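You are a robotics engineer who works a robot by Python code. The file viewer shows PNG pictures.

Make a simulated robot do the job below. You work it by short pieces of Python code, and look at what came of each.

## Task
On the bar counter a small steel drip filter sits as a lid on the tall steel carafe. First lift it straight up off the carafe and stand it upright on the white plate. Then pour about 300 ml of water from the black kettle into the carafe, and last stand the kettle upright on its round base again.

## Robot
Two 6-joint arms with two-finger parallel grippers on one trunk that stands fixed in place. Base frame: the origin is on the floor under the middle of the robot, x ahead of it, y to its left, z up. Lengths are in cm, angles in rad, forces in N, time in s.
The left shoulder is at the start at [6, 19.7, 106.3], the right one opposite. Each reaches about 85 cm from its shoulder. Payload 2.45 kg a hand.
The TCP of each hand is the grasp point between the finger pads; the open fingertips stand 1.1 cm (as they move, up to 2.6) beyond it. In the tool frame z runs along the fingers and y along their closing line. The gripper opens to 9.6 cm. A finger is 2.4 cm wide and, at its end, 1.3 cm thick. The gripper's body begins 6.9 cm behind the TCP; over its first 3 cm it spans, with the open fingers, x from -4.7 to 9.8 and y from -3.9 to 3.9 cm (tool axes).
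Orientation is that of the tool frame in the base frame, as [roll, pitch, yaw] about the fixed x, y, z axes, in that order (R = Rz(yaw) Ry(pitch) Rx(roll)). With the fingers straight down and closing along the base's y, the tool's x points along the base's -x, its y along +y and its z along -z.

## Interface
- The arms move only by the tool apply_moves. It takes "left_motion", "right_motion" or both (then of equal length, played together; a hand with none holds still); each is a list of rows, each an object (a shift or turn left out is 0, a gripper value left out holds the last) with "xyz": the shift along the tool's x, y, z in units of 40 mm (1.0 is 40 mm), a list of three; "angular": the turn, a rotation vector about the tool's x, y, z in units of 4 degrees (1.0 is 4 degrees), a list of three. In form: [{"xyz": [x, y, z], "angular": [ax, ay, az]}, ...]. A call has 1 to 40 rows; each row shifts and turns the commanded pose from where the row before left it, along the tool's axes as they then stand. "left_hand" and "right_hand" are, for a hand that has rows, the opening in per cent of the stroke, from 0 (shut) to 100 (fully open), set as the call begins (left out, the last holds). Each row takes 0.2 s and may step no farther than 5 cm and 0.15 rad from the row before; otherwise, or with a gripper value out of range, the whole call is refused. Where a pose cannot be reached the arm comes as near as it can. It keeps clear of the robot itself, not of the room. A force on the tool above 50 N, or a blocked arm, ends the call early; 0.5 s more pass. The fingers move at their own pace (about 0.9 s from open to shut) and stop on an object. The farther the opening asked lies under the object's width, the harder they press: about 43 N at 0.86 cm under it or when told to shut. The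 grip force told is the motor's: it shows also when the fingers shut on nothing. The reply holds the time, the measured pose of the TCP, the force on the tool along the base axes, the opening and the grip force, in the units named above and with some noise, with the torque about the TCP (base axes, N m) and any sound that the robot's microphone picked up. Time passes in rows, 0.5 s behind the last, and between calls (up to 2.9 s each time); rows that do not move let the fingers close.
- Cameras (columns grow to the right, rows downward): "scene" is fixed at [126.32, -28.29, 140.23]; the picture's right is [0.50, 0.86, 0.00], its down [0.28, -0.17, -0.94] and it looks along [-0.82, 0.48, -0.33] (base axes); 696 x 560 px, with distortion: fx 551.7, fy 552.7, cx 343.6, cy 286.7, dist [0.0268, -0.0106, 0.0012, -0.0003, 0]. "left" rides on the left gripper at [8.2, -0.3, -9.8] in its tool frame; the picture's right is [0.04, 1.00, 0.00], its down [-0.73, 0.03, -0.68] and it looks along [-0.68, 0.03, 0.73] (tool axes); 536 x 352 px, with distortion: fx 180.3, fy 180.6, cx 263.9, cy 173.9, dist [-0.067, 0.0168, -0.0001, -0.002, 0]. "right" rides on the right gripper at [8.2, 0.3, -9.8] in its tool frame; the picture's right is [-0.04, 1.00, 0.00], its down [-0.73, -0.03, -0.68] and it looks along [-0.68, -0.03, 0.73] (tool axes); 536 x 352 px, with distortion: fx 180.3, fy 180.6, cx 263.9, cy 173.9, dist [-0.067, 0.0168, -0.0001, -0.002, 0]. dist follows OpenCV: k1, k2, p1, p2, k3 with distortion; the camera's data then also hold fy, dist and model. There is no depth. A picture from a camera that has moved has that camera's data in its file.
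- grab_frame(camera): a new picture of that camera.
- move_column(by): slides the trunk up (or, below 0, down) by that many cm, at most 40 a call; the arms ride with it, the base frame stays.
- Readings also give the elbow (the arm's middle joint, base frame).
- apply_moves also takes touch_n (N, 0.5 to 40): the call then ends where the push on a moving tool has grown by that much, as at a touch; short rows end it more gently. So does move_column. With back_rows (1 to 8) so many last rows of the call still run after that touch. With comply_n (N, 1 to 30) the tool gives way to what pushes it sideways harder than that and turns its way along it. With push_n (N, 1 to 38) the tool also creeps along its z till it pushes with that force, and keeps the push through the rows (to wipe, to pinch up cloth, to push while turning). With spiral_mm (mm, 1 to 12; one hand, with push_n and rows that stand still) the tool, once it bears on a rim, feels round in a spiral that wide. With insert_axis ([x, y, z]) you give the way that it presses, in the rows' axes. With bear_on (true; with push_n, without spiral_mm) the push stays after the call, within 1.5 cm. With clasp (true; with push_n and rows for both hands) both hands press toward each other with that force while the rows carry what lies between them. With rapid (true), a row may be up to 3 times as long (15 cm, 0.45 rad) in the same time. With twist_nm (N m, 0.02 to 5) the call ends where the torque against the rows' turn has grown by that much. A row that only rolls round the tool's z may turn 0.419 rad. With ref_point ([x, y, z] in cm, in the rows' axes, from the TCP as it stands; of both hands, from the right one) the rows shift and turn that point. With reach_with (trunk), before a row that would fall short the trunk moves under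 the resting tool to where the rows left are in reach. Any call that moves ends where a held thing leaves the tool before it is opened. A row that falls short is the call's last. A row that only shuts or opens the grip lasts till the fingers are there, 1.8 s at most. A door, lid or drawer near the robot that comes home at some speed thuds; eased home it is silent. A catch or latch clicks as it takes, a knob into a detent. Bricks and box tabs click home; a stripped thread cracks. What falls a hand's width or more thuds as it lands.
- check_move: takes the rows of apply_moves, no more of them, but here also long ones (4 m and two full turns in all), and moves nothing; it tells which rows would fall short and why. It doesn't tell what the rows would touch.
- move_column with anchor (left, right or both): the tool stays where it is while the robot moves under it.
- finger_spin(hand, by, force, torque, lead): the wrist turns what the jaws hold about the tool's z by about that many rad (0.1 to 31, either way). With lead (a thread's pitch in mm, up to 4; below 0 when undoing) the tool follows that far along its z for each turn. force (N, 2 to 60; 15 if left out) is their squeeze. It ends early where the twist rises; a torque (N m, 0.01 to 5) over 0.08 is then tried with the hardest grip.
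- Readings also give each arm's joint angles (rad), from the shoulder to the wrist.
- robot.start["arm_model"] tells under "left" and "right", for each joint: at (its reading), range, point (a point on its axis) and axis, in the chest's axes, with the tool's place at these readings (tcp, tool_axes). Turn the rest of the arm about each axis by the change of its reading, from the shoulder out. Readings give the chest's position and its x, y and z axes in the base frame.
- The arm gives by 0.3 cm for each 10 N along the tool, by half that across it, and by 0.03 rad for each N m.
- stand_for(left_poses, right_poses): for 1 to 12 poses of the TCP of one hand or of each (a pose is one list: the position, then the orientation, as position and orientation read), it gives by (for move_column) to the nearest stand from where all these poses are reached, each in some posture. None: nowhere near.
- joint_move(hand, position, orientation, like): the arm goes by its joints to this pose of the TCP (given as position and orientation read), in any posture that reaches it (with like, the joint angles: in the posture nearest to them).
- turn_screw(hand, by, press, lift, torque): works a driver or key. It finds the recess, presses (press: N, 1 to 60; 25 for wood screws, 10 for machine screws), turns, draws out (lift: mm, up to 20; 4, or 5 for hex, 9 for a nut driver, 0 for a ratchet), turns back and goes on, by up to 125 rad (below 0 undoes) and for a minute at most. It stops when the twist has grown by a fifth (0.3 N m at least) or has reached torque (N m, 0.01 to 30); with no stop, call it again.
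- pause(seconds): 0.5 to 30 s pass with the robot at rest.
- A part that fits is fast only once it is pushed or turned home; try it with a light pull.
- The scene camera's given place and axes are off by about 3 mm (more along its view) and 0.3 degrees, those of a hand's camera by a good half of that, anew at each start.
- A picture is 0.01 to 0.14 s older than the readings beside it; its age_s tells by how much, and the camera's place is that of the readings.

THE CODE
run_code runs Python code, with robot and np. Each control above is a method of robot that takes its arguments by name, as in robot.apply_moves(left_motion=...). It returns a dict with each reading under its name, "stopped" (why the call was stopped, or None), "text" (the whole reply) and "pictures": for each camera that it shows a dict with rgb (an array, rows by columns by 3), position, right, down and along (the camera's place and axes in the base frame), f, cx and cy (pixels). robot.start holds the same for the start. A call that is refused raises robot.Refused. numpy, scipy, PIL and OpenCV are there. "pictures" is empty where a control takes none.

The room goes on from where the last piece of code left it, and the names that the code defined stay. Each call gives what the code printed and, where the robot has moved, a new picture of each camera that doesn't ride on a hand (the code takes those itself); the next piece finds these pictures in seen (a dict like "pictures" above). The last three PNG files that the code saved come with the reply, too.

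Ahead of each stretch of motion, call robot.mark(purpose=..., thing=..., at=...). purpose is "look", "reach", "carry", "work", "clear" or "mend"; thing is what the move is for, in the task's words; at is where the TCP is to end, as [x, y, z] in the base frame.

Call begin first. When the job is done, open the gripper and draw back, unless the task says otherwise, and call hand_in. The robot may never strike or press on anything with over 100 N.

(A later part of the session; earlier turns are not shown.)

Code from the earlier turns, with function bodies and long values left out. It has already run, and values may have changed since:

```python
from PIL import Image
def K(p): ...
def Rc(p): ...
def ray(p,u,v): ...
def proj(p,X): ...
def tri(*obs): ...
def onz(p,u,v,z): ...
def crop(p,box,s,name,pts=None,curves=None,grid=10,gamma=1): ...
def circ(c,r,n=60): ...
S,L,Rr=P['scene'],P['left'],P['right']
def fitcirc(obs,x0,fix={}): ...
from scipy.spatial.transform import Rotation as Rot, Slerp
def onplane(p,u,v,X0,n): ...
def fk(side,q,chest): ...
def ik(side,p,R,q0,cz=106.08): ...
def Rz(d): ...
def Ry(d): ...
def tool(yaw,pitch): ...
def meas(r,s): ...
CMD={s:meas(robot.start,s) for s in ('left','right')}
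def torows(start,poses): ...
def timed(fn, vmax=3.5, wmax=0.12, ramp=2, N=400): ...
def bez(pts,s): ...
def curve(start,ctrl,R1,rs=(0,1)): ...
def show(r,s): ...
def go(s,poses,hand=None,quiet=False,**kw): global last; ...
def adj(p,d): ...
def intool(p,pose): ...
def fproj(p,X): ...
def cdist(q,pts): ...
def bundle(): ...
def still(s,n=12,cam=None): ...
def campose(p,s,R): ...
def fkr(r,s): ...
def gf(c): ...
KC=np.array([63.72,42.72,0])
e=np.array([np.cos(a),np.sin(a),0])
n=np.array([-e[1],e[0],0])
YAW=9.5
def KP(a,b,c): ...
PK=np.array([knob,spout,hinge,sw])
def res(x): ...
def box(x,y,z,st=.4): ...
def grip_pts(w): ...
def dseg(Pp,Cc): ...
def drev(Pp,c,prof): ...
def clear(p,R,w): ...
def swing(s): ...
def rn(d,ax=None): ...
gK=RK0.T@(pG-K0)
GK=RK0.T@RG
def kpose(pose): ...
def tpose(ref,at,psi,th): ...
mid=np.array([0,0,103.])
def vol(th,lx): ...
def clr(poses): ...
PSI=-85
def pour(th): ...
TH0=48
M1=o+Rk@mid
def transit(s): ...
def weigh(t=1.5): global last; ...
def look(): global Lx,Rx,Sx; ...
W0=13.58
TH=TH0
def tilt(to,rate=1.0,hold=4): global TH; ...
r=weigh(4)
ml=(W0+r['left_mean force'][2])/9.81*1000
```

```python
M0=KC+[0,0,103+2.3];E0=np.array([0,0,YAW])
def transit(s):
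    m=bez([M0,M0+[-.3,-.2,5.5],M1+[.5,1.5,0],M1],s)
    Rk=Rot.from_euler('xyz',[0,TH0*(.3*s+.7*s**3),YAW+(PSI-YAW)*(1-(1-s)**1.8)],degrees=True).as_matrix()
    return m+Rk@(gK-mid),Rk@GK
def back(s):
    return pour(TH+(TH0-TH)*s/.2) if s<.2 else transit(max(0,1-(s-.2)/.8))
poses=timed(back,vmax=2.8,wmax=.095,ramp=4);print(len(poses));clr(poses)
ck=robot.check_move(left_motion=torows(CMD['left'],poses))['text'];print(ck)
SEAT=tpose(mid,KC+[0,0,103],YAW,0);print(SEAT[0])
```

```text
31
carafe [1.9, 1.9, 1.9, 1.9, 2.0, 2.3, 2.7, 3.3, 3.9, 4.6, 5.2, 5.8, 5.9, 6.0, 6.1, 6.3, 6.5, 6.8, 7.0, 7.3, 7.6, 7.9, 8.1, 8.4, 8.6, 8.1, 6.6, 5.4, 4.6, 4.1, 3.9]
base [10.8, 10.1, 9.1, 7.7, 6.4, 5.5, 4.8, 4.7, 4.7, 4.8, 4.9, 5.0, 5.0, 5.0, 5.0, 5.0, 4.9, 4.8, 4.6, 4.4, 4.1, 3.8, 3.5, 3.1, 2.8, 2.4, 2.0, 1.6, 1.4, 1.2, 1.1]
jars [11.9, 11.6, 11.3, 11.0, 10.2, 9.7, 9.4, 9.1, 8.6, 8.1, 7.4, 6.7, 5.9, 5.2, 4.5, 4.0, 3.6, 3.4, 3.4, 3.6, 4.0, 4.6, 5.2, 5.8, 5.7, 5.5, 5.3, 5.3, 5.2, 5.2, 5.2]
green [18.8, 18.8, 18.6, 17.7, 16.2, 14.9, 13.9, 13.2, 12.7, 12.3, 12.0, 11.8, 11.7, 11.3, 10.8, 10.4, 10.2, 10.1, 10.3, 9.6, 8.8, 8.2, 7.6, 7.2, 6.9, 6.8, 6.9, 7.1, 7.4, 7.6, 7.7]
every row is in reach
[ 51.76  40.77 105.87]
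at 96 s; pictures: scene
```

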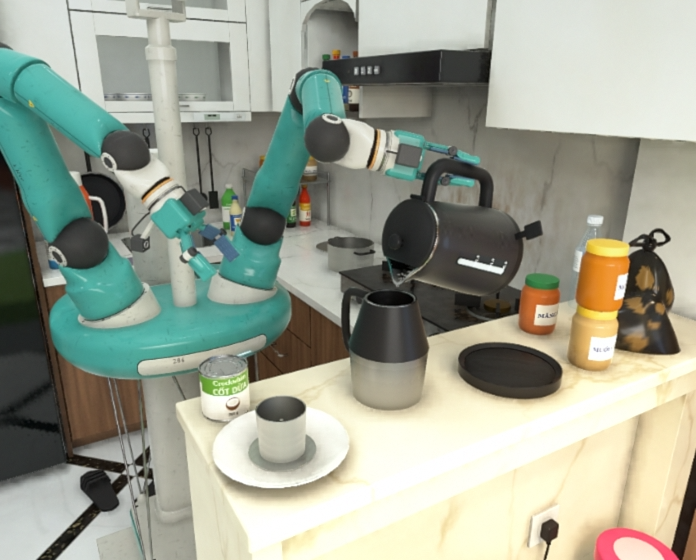

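```python
def transit(s):
    m=bez([M0,M0+[-2,-1.4,5.5],M1+[.5,1.5,0],M1],s)
    Rk=Rot.from_euler('xyz',[0,TH0*(.3*s+.7*s**3),YAW+(PSI-YAW)*(1-(1-s)**1.8)],degrees=True).as_matrix()
    return m+Rk@(gK-mid),Rk@GK
poses=timed(back,vmax=2.8,wmax=.095,ramp=4)
robot.mark(purpose='carry',thing='black kettle',at=SEAT[0].tolist())
r=go('left',poses)
o,Rk=kpose(meas(r,'left'));print(Rot.from_matrix(Rk).as_euler('xyz',degrees=True),o+Rk@[0,0,93.5])
Lx=gf('left');Sx=gf('scene');Rx=gf('right');Q=PK+[0,0,2.3]
crop(Sx,(410,190,590,410),5,'a.png',gamma=.6,pts=Q,curves=[circ([63.72,42.72,94.7],8.83)])
crop(Lx,(60,0,420,280),4,'b.png',gamma=.6,pts=Q)
```

```text
t 102.8 stopped None
  position [51.86, 40.72, 108.11]
  orientation [3.109, 0.485, -1.427]
  ft_force [-0.8, -1.0, -10.0]
  moment [-0.21, 1.09, -0.01]
  grip_width 2.33
  grip_force 42.9
  joint angles [0.093, 0.541, 0.0, 1.419, -0.86, 1.342, 1.929]
  chest [0.11, 0.16, 111.16]
  > left joints allow a turn about the tool's z of: [4.887, -1.047]
  err [ 0.1  -0.05 -0.06] [-0.43 -0.22 -0.31] rows 31
[-0.46 -0.14  9.19] [63.88 42.51 95.77]
at 103 s; pictures: scene, a.png, b.png
```

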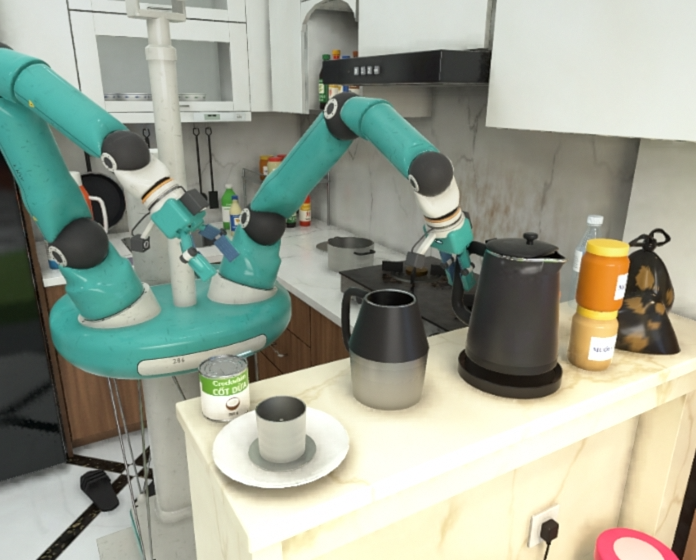

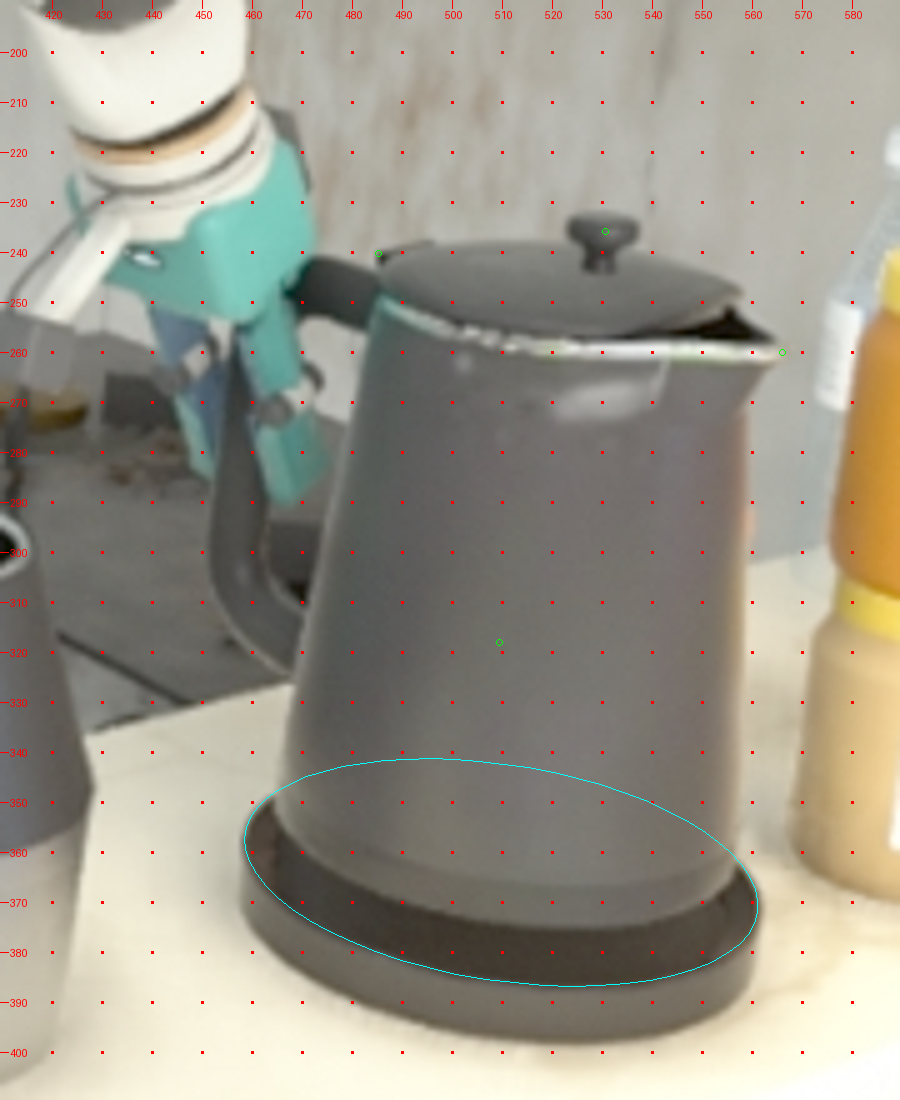

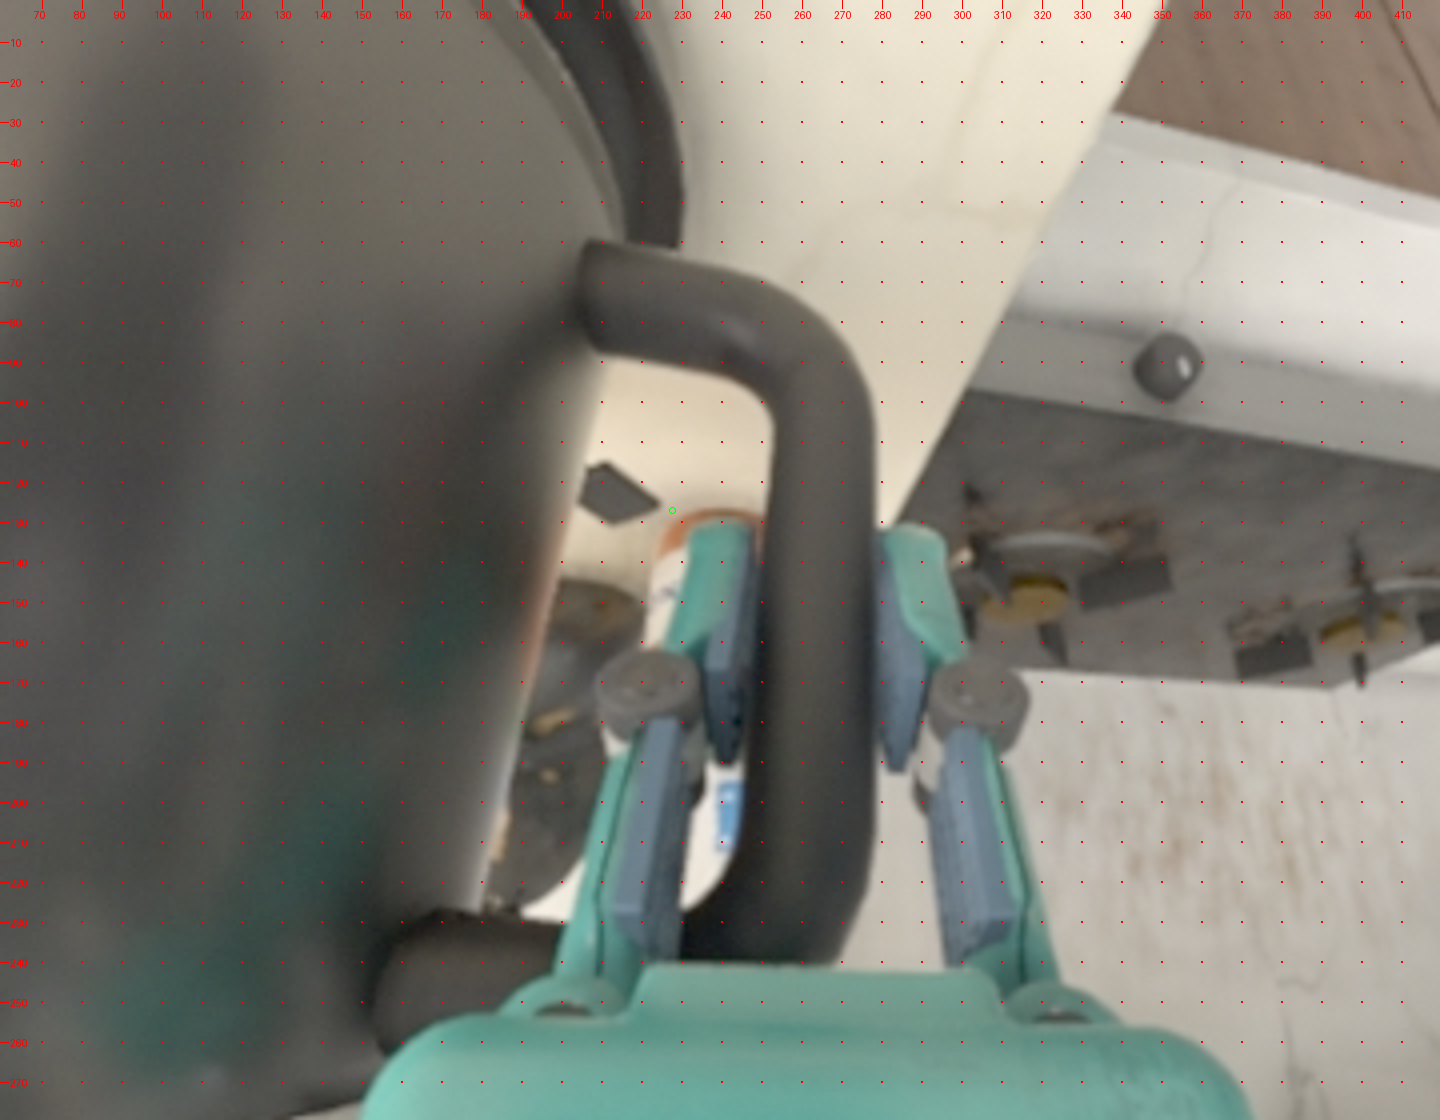

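```python
p0,Rq=CMD['left'];poses=[]
for i,dz in enumerate([.3,.7,1.1,1.5,1.8,2.05,2.25,2.42,2.58]):
    f=min(1,(i+1)/2)
    poses.append((p0+np.array([-.1*f,.05*f,-dz]),Rot.from_rotvec(np.radians([.35,.25,.25])*f).as_matrix()@Rq))
r=go('left',poses,touch_n=8)
o,Rk=kpose(meas(r,'left'));print(Rot.from_matrix(Rk).as_euler('xyz',degrees=True),o+Rk@[0,0,93.5])
Lx=gf('left');Sx=gf('scene')
crop(Sx,(410,190,590,410),5,'a.png',gamma=.6,pts=PK[:3],curves=[circ([63.72,42.72,94.7],8.83)])
crop(Lx,(60,20,420,280),4,'b.png',gamma=.6)
```

```text
t 105.1 stopped None
  position [51.62, 40.74, 105.68]
  orientation [3.112, 0.497, -1.413]
  ft_force [-0.4, 1.5, -3.6]
  moment [-0.07, 0.87, 0.05]
  grip_width 2.33
  grip_force 42.6
  joint angles [0.106, 0.567, 0.0, 1.459, -0.887, 1.297, 1.986]
  chest [0.13, 0.02, 111.2]
  > left joints allow a turn about the tool's z of: [4.887, -0.873]
  err [-0.04 -0.08  0.09] [-0.08 -0.51  0.16] rows 9
[ 0.22 -0.31  9.91] [63.63 42.83 93.37]
at 105 s; pictures: scene, a.png, b.png
```

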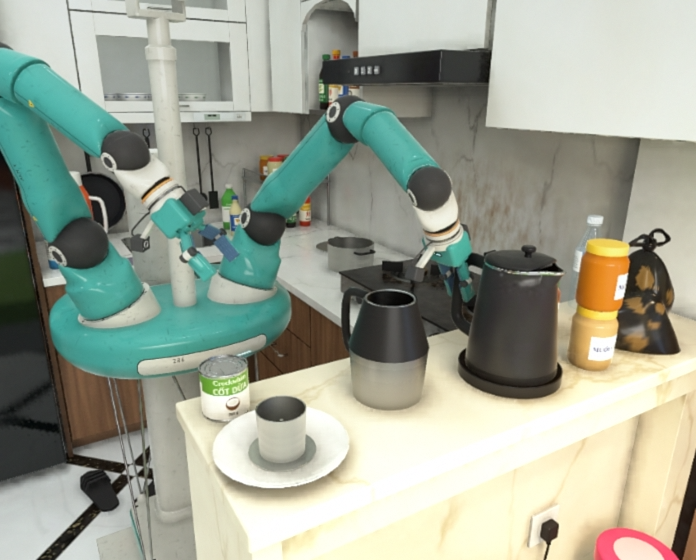

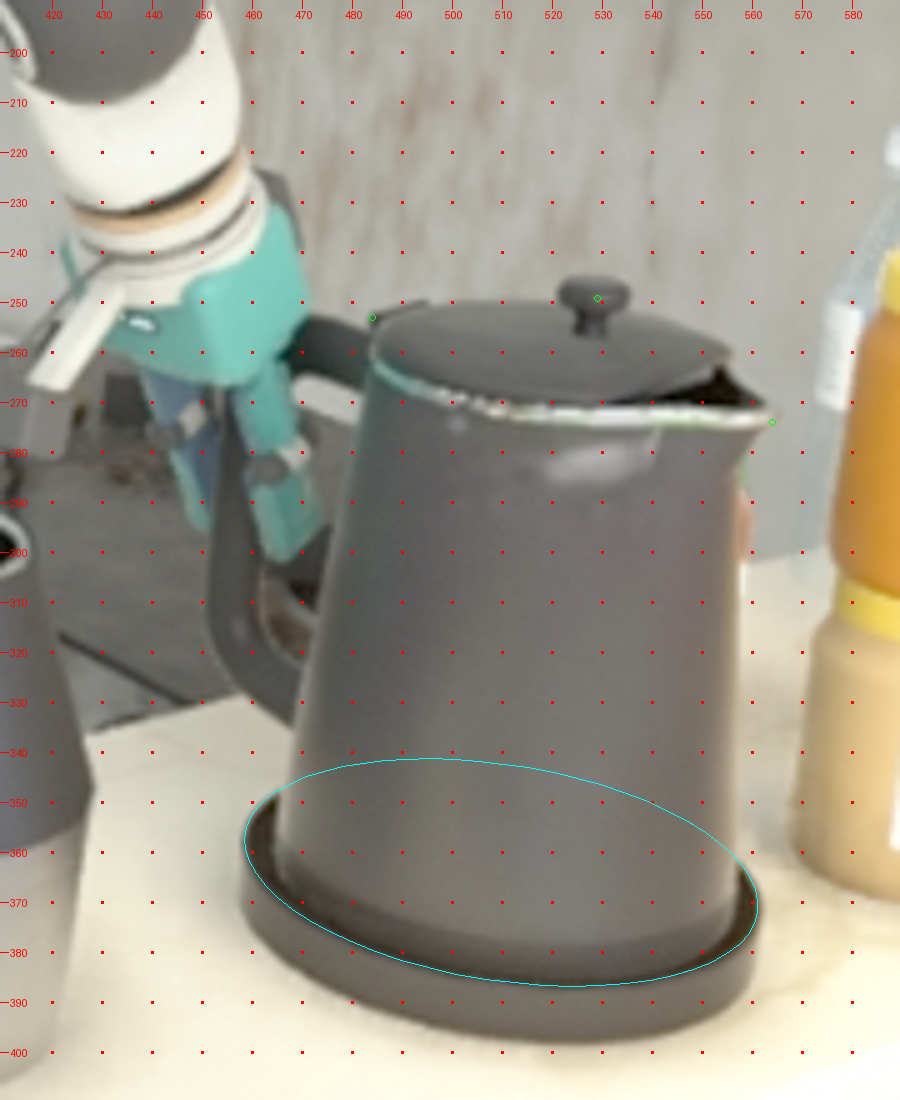

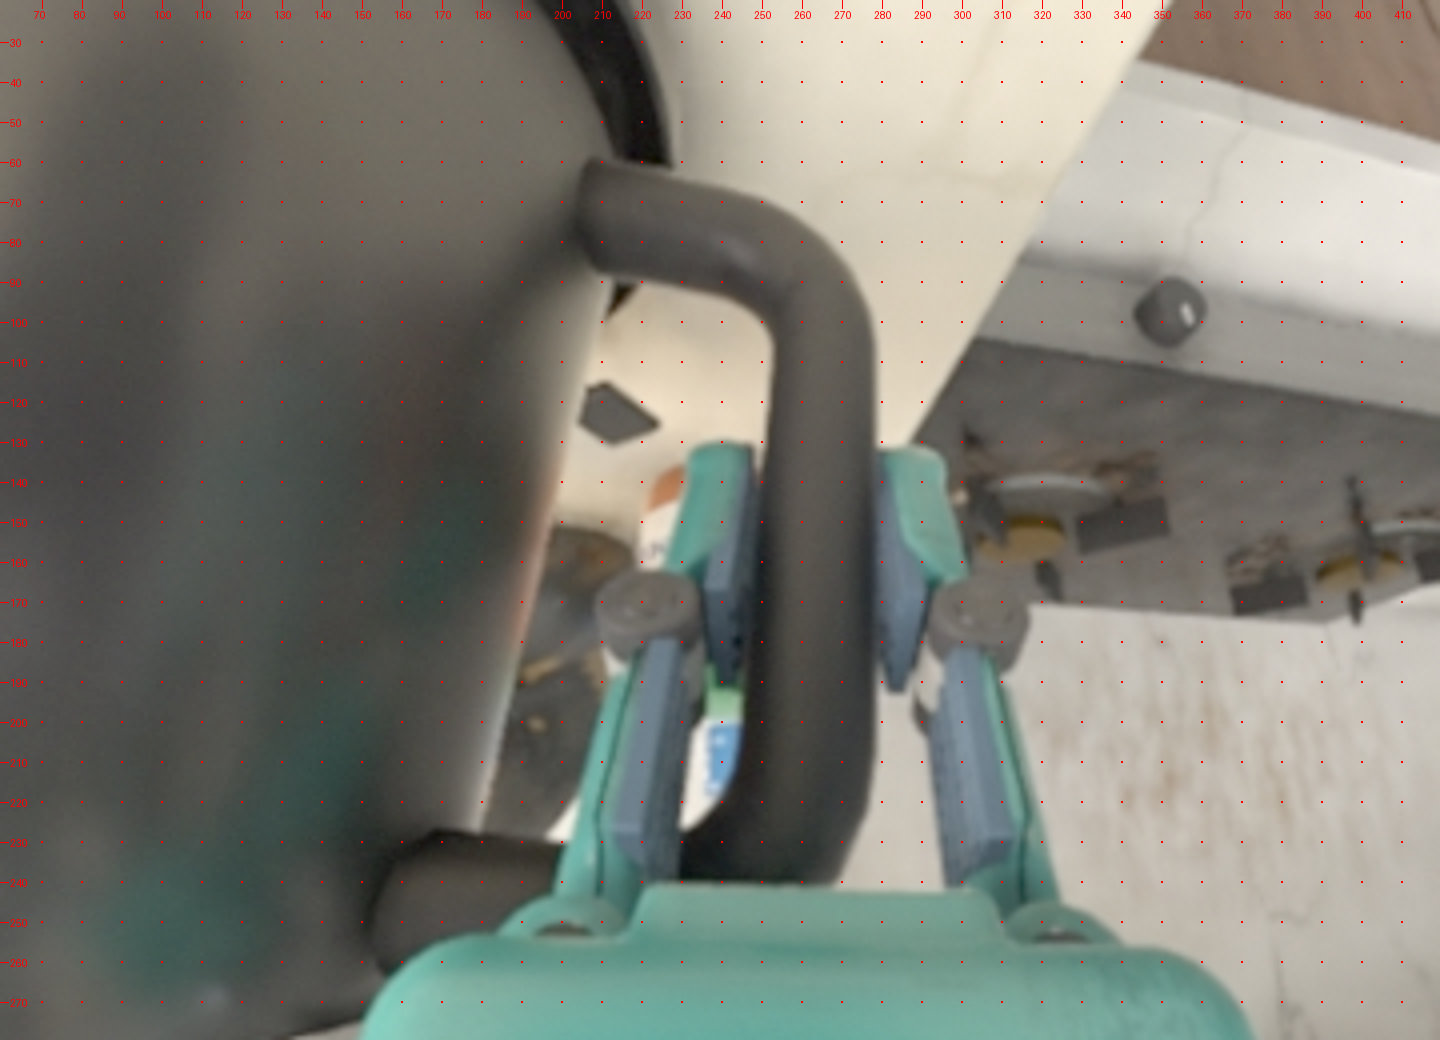

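```python
p0,Rq=CMD['left'];END=p0-n*8-e*9+[0,0,15]
robot.mark(purpose='clear',thing='black kettle',at=END.tolist())
r=go('left',[CMD['left']],hand=48)
HC=np.array([KP(a+.15,0.03,b) for a,b in [(-6,111.65),(-9.3,111.95),(-10.9,111.5),(-11.96,110.2),(-12.22,108.9),(-12.65,101.45),(-12.4,99.7),(-11.5,98.6),(-7.5,98)]])
out=curve(CMD['left'],[p0-n*4+[0,0,3],p0-n*7.5+[0,0,6],p0-n*8-e*3+[0,0,9],END],Rq)
for s in np.linspace(0,1,15):print(round(s,2),clear(*out(s),4.65))
poses=timed(out,vmax=2.5,ramp=3)
print(robot.check_move(left_motion=torows(CMD['left'],poses))['text'])
Lx=gf('left');Sx=gf('scene')
crop(Sx,(350,170,590,410),5,'a.png',gamma=.6,pts=PK[:3],curves=[circ([63.72,42.72,94.7],8.83),HC])
crop(Lx,(60,20,420,280),3,'b.png',gamma=.6,curves=[HC])
```

```text
t 107.4 stopped None
  position [51.67, 40.58, 105.74]
  orientation [3.107, 0.498, -1.417]
  ft_force [-0.1, 0.4, -0.3]
  moment [0.0, 0.02, 0.02]
  grip_width 4.56
  grip_force 0.1
  joint angles [0.105, 0.569, 0.0, 1.463, -0.887, 1.299, 1.99]
  chest [0.11, -0.02, 111.19]
  > left joints allow a turn about the tool's z of: [4.887, -0.873]
  err [ 0.01 -0.24  0.15] [-0.06 -0.26  0.07] rows 1
0.0 {'handle': (0.44, 'palm'), 'kettle': (1.0, 'knuck-'), 'carafe': (2.61, 'cam')}
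0.07 {'handle': (1.08, 'link-'), 'kettle': (1.16, 'knuck-'), 'carafe': (2.03, 'cam')}
0.14 {'handle': (1.08, 'fing-'), 'kettle': (1.48, 'knuck-'), 'carafe': (1.52, 'cam')}
0.21 {'handle': (1.14, 'fing-'), 'kettle': (1.94, 'fing-'), 'carafe': (1.54, 'cam')}
0.29 {'handle': (1.48, 'fing-'), 'kettle': (2.3, 'fing-'), 'carafe': (2.35, 'cam')}
0.36 {'handle': (1.94, 'fing-'), 'kettle': (2.82, 'fing-'), 'carafe': (3.24, 'cam')}
0.43 {'handle': (2.4, 'fing-'), 'kettle': (3.45, 'fing-'), 'carafe': (4.15, 'cam')}
0.5 {'handle': (2.85, 'fing-'), 'kettle': (4.2, 'fing-'), 'carafe': (5.09, 'cam')}
0.57 {'handle': (3.34, 'fing-'), 'kettle': (5.05, 'fing-'), 'carafe': (6.08, 'cam')}
0.64 {'handle': (3.8, 'fing-'), 'kettle': (6.01, 'fing-'), 'carafe': (7.13, 'cam')}
0.71 {'handle': (4.49, 'fing-'), 'kettle': (7.07, 'fing-'), 'carafe': (8.26, 'cam')}
0.79 {'handle': (5.47, 'fing-'), 'kettle': (8.28, 'fing-'), 'carafe': (9.57, 'cam')}
0.86 {'handle': (6.76, 'fing-'), 'kettle': (9.73, 'fing-'), 'carafe': (11.11, 'cam')}
0.93 {'handle': (8.37, 'fing-'), 'kettle': (11.48, 'fing-'), 'carafe': (12.86, 'fing-')}
1.0 {'handle': (10.31, 'fing-'), 'kettle': (13.51, 'fing-'), 'carafe': (14.4, 'fing-')}
every row is in reach
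at 107 s; pictures: scene, a.png, b.png
```

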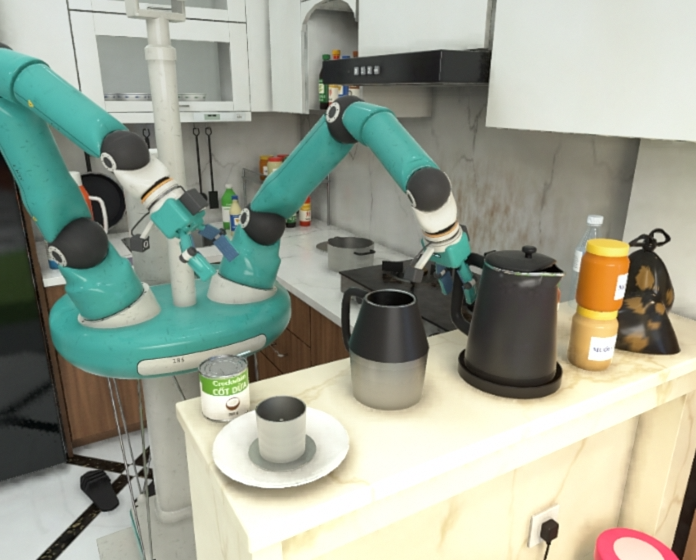

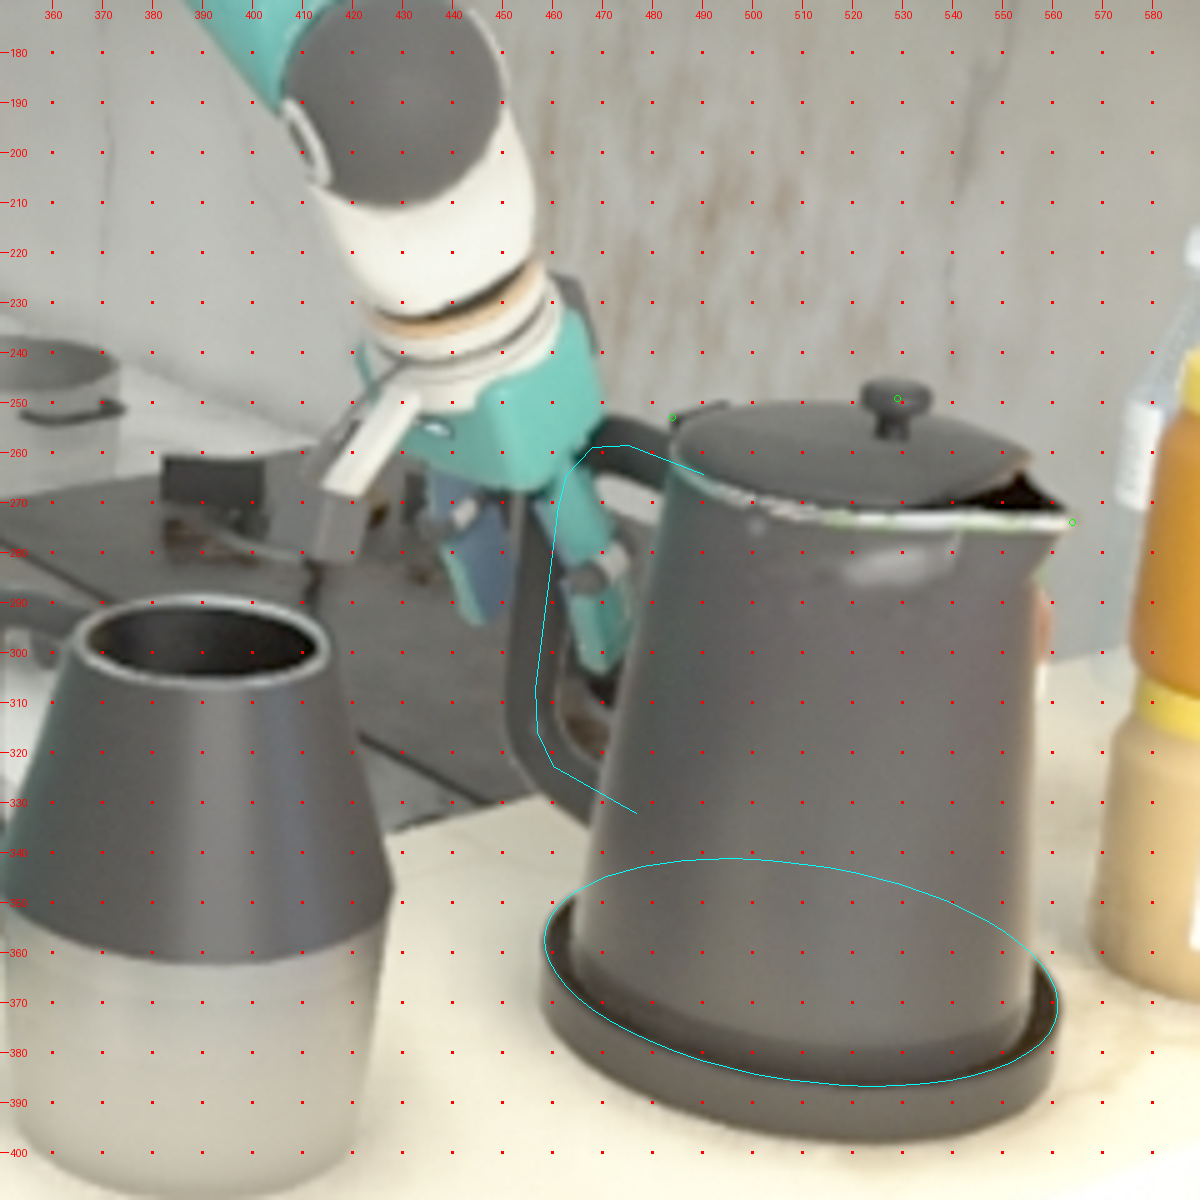

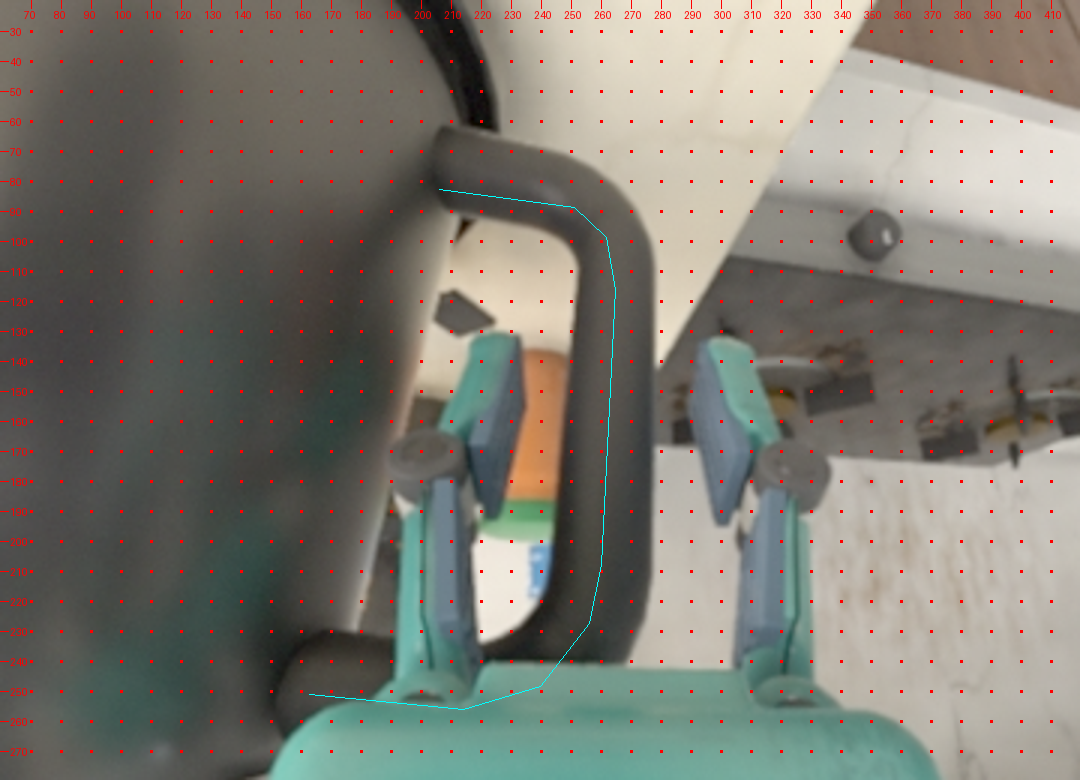

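```python
out=curve(CMD['left'],[p0-n*3.7+[0,0,3.4],p0-n*7.3+[0,0,6.3],p0-n*8-e*3+[0,0,9],END],Rq)
poses=timed(out,vmax=2.5,ramp=3)
m=min(min(v[0] for v in clear(*ps,4.65).values()) for ps in poses);print('least clearance',m)
if m>.6: r=go('left',poses)
Lx=gf('left');Sx=gf('scene');Rx=gf('right')
im=np.vstack([S['rgb'][210:510,160:696],Sx['rgb'][210:510,160:696]]);Image.fromarray(im).resize((1340,1500),Image.LANCZOS).save('a.png')
crop(Lx,(0,0,420,260),3,'b.png',gamma=.8,pts=PK,grid=0)
crop(Rx,(100,30,400,220),4,'c.png',grid=0)
```

```text
least clearance 0.67
t 110.2 stopped None
  position [44.25, 31.36, 120.55]
  orientation [3.107, 0.498, -1.417]
  ft_force [-0.9, -0.1, 0.2]
  moment [0.02, -0.01, 0.0]
  grip_width 4.56
  grip_force 0.0
  joint angles [-0.211, 0.288, 0.0, 1.531, -0.78, 1.66, 2.032]
  chest [0.08, -0.02, 111.19]
  > left joints allow a turn about the tool's z of: [4.887, -0.873]
  err [ 0.15 -0.08 -0.04] [-0.06 -0.26  0.07] rows 12
at 110 s; pictures: scene, a.png, b.png, c.png
```

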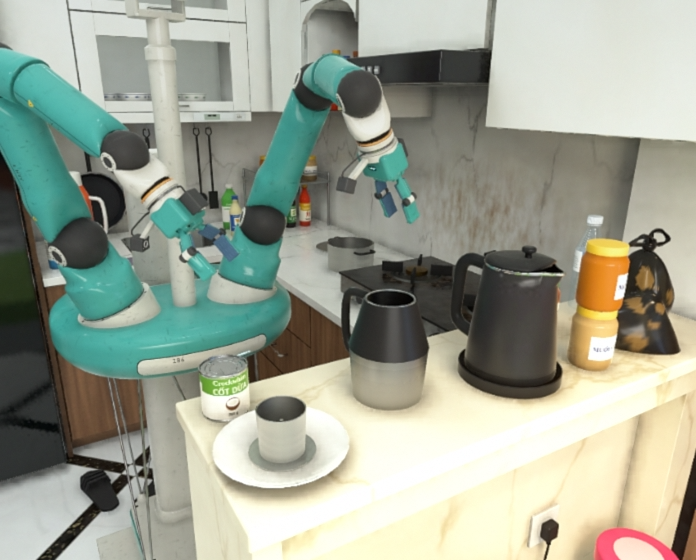

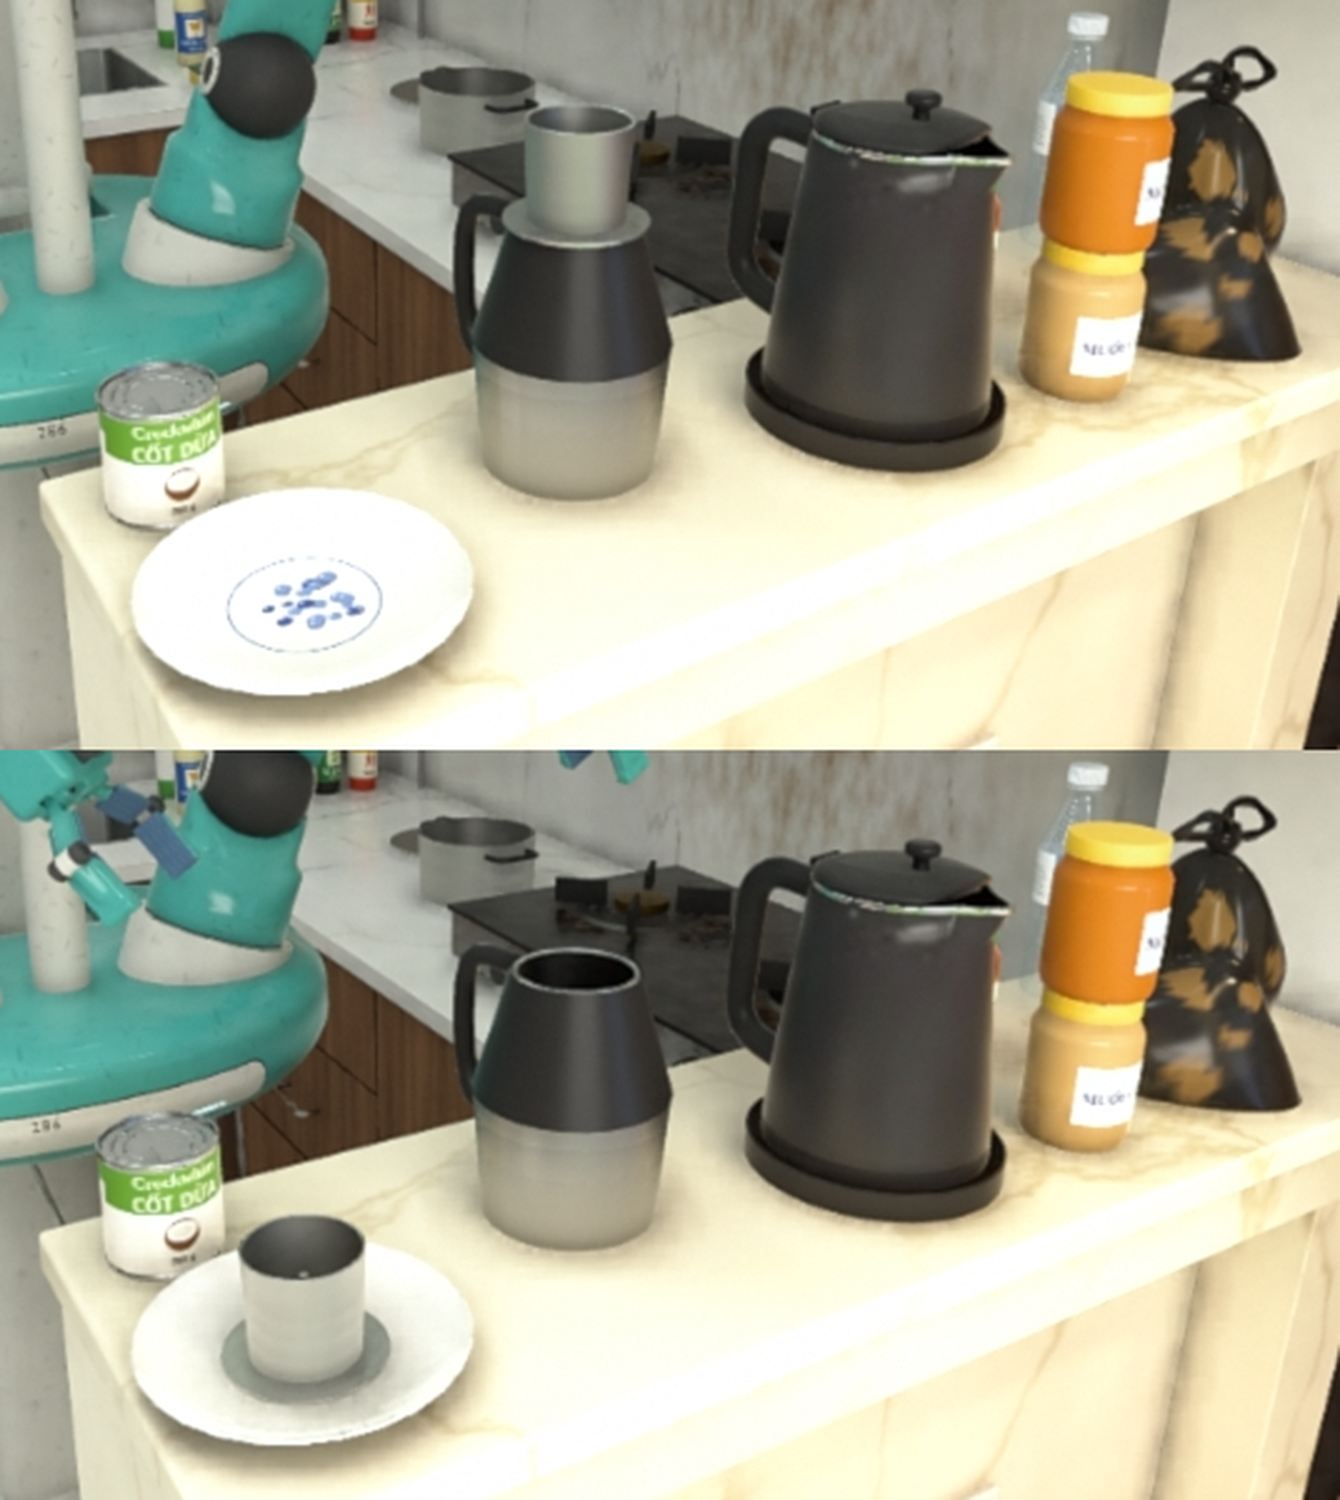

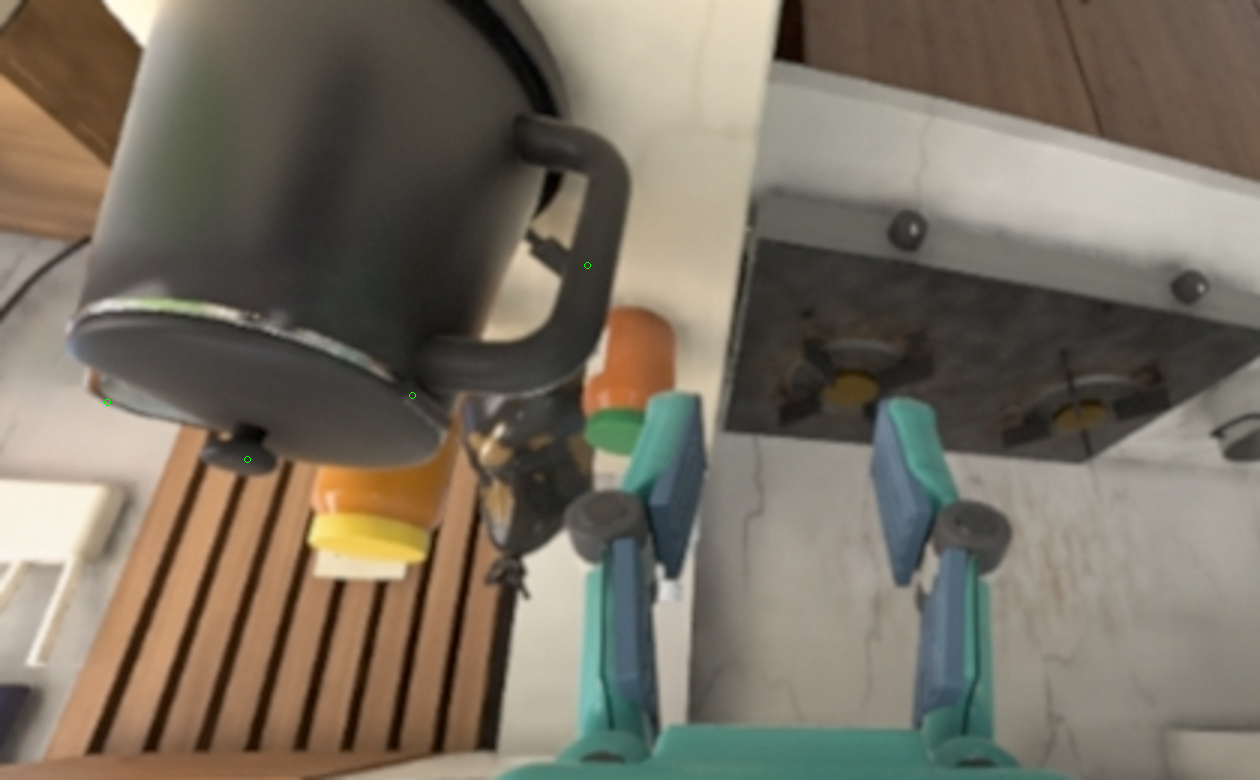

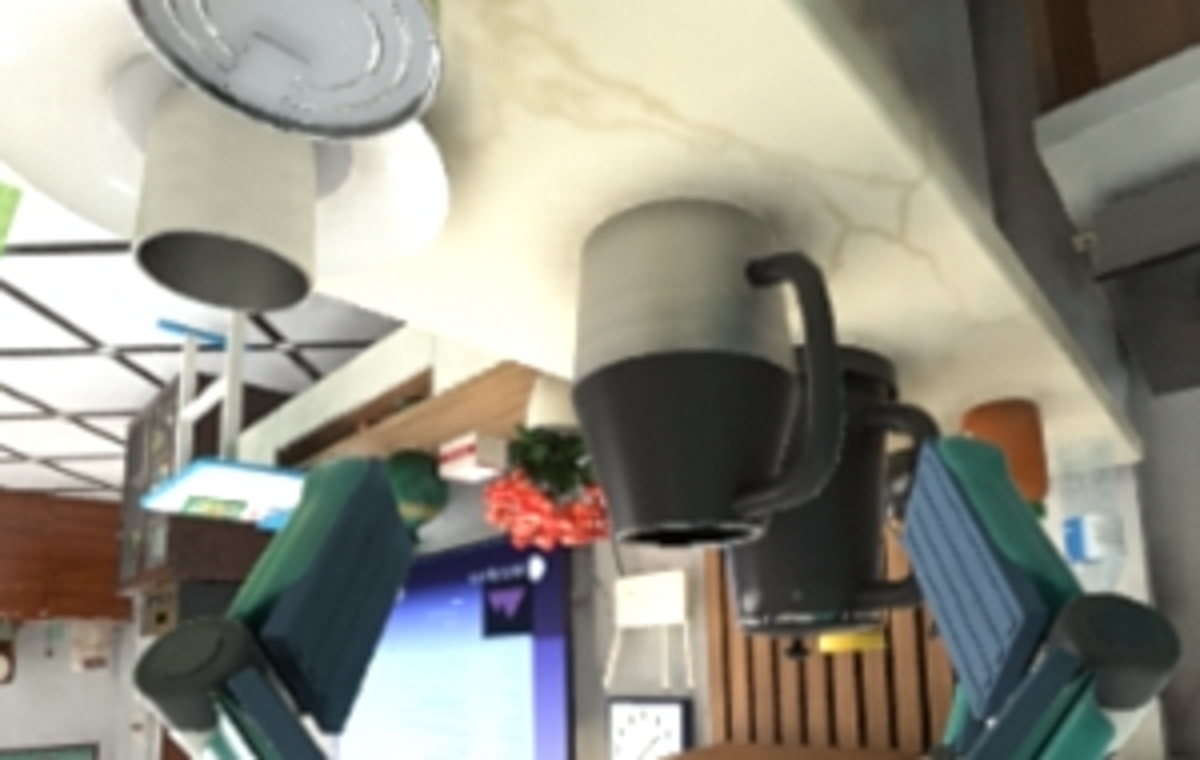

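Request:
hand_in()

```text
Handed in.
```

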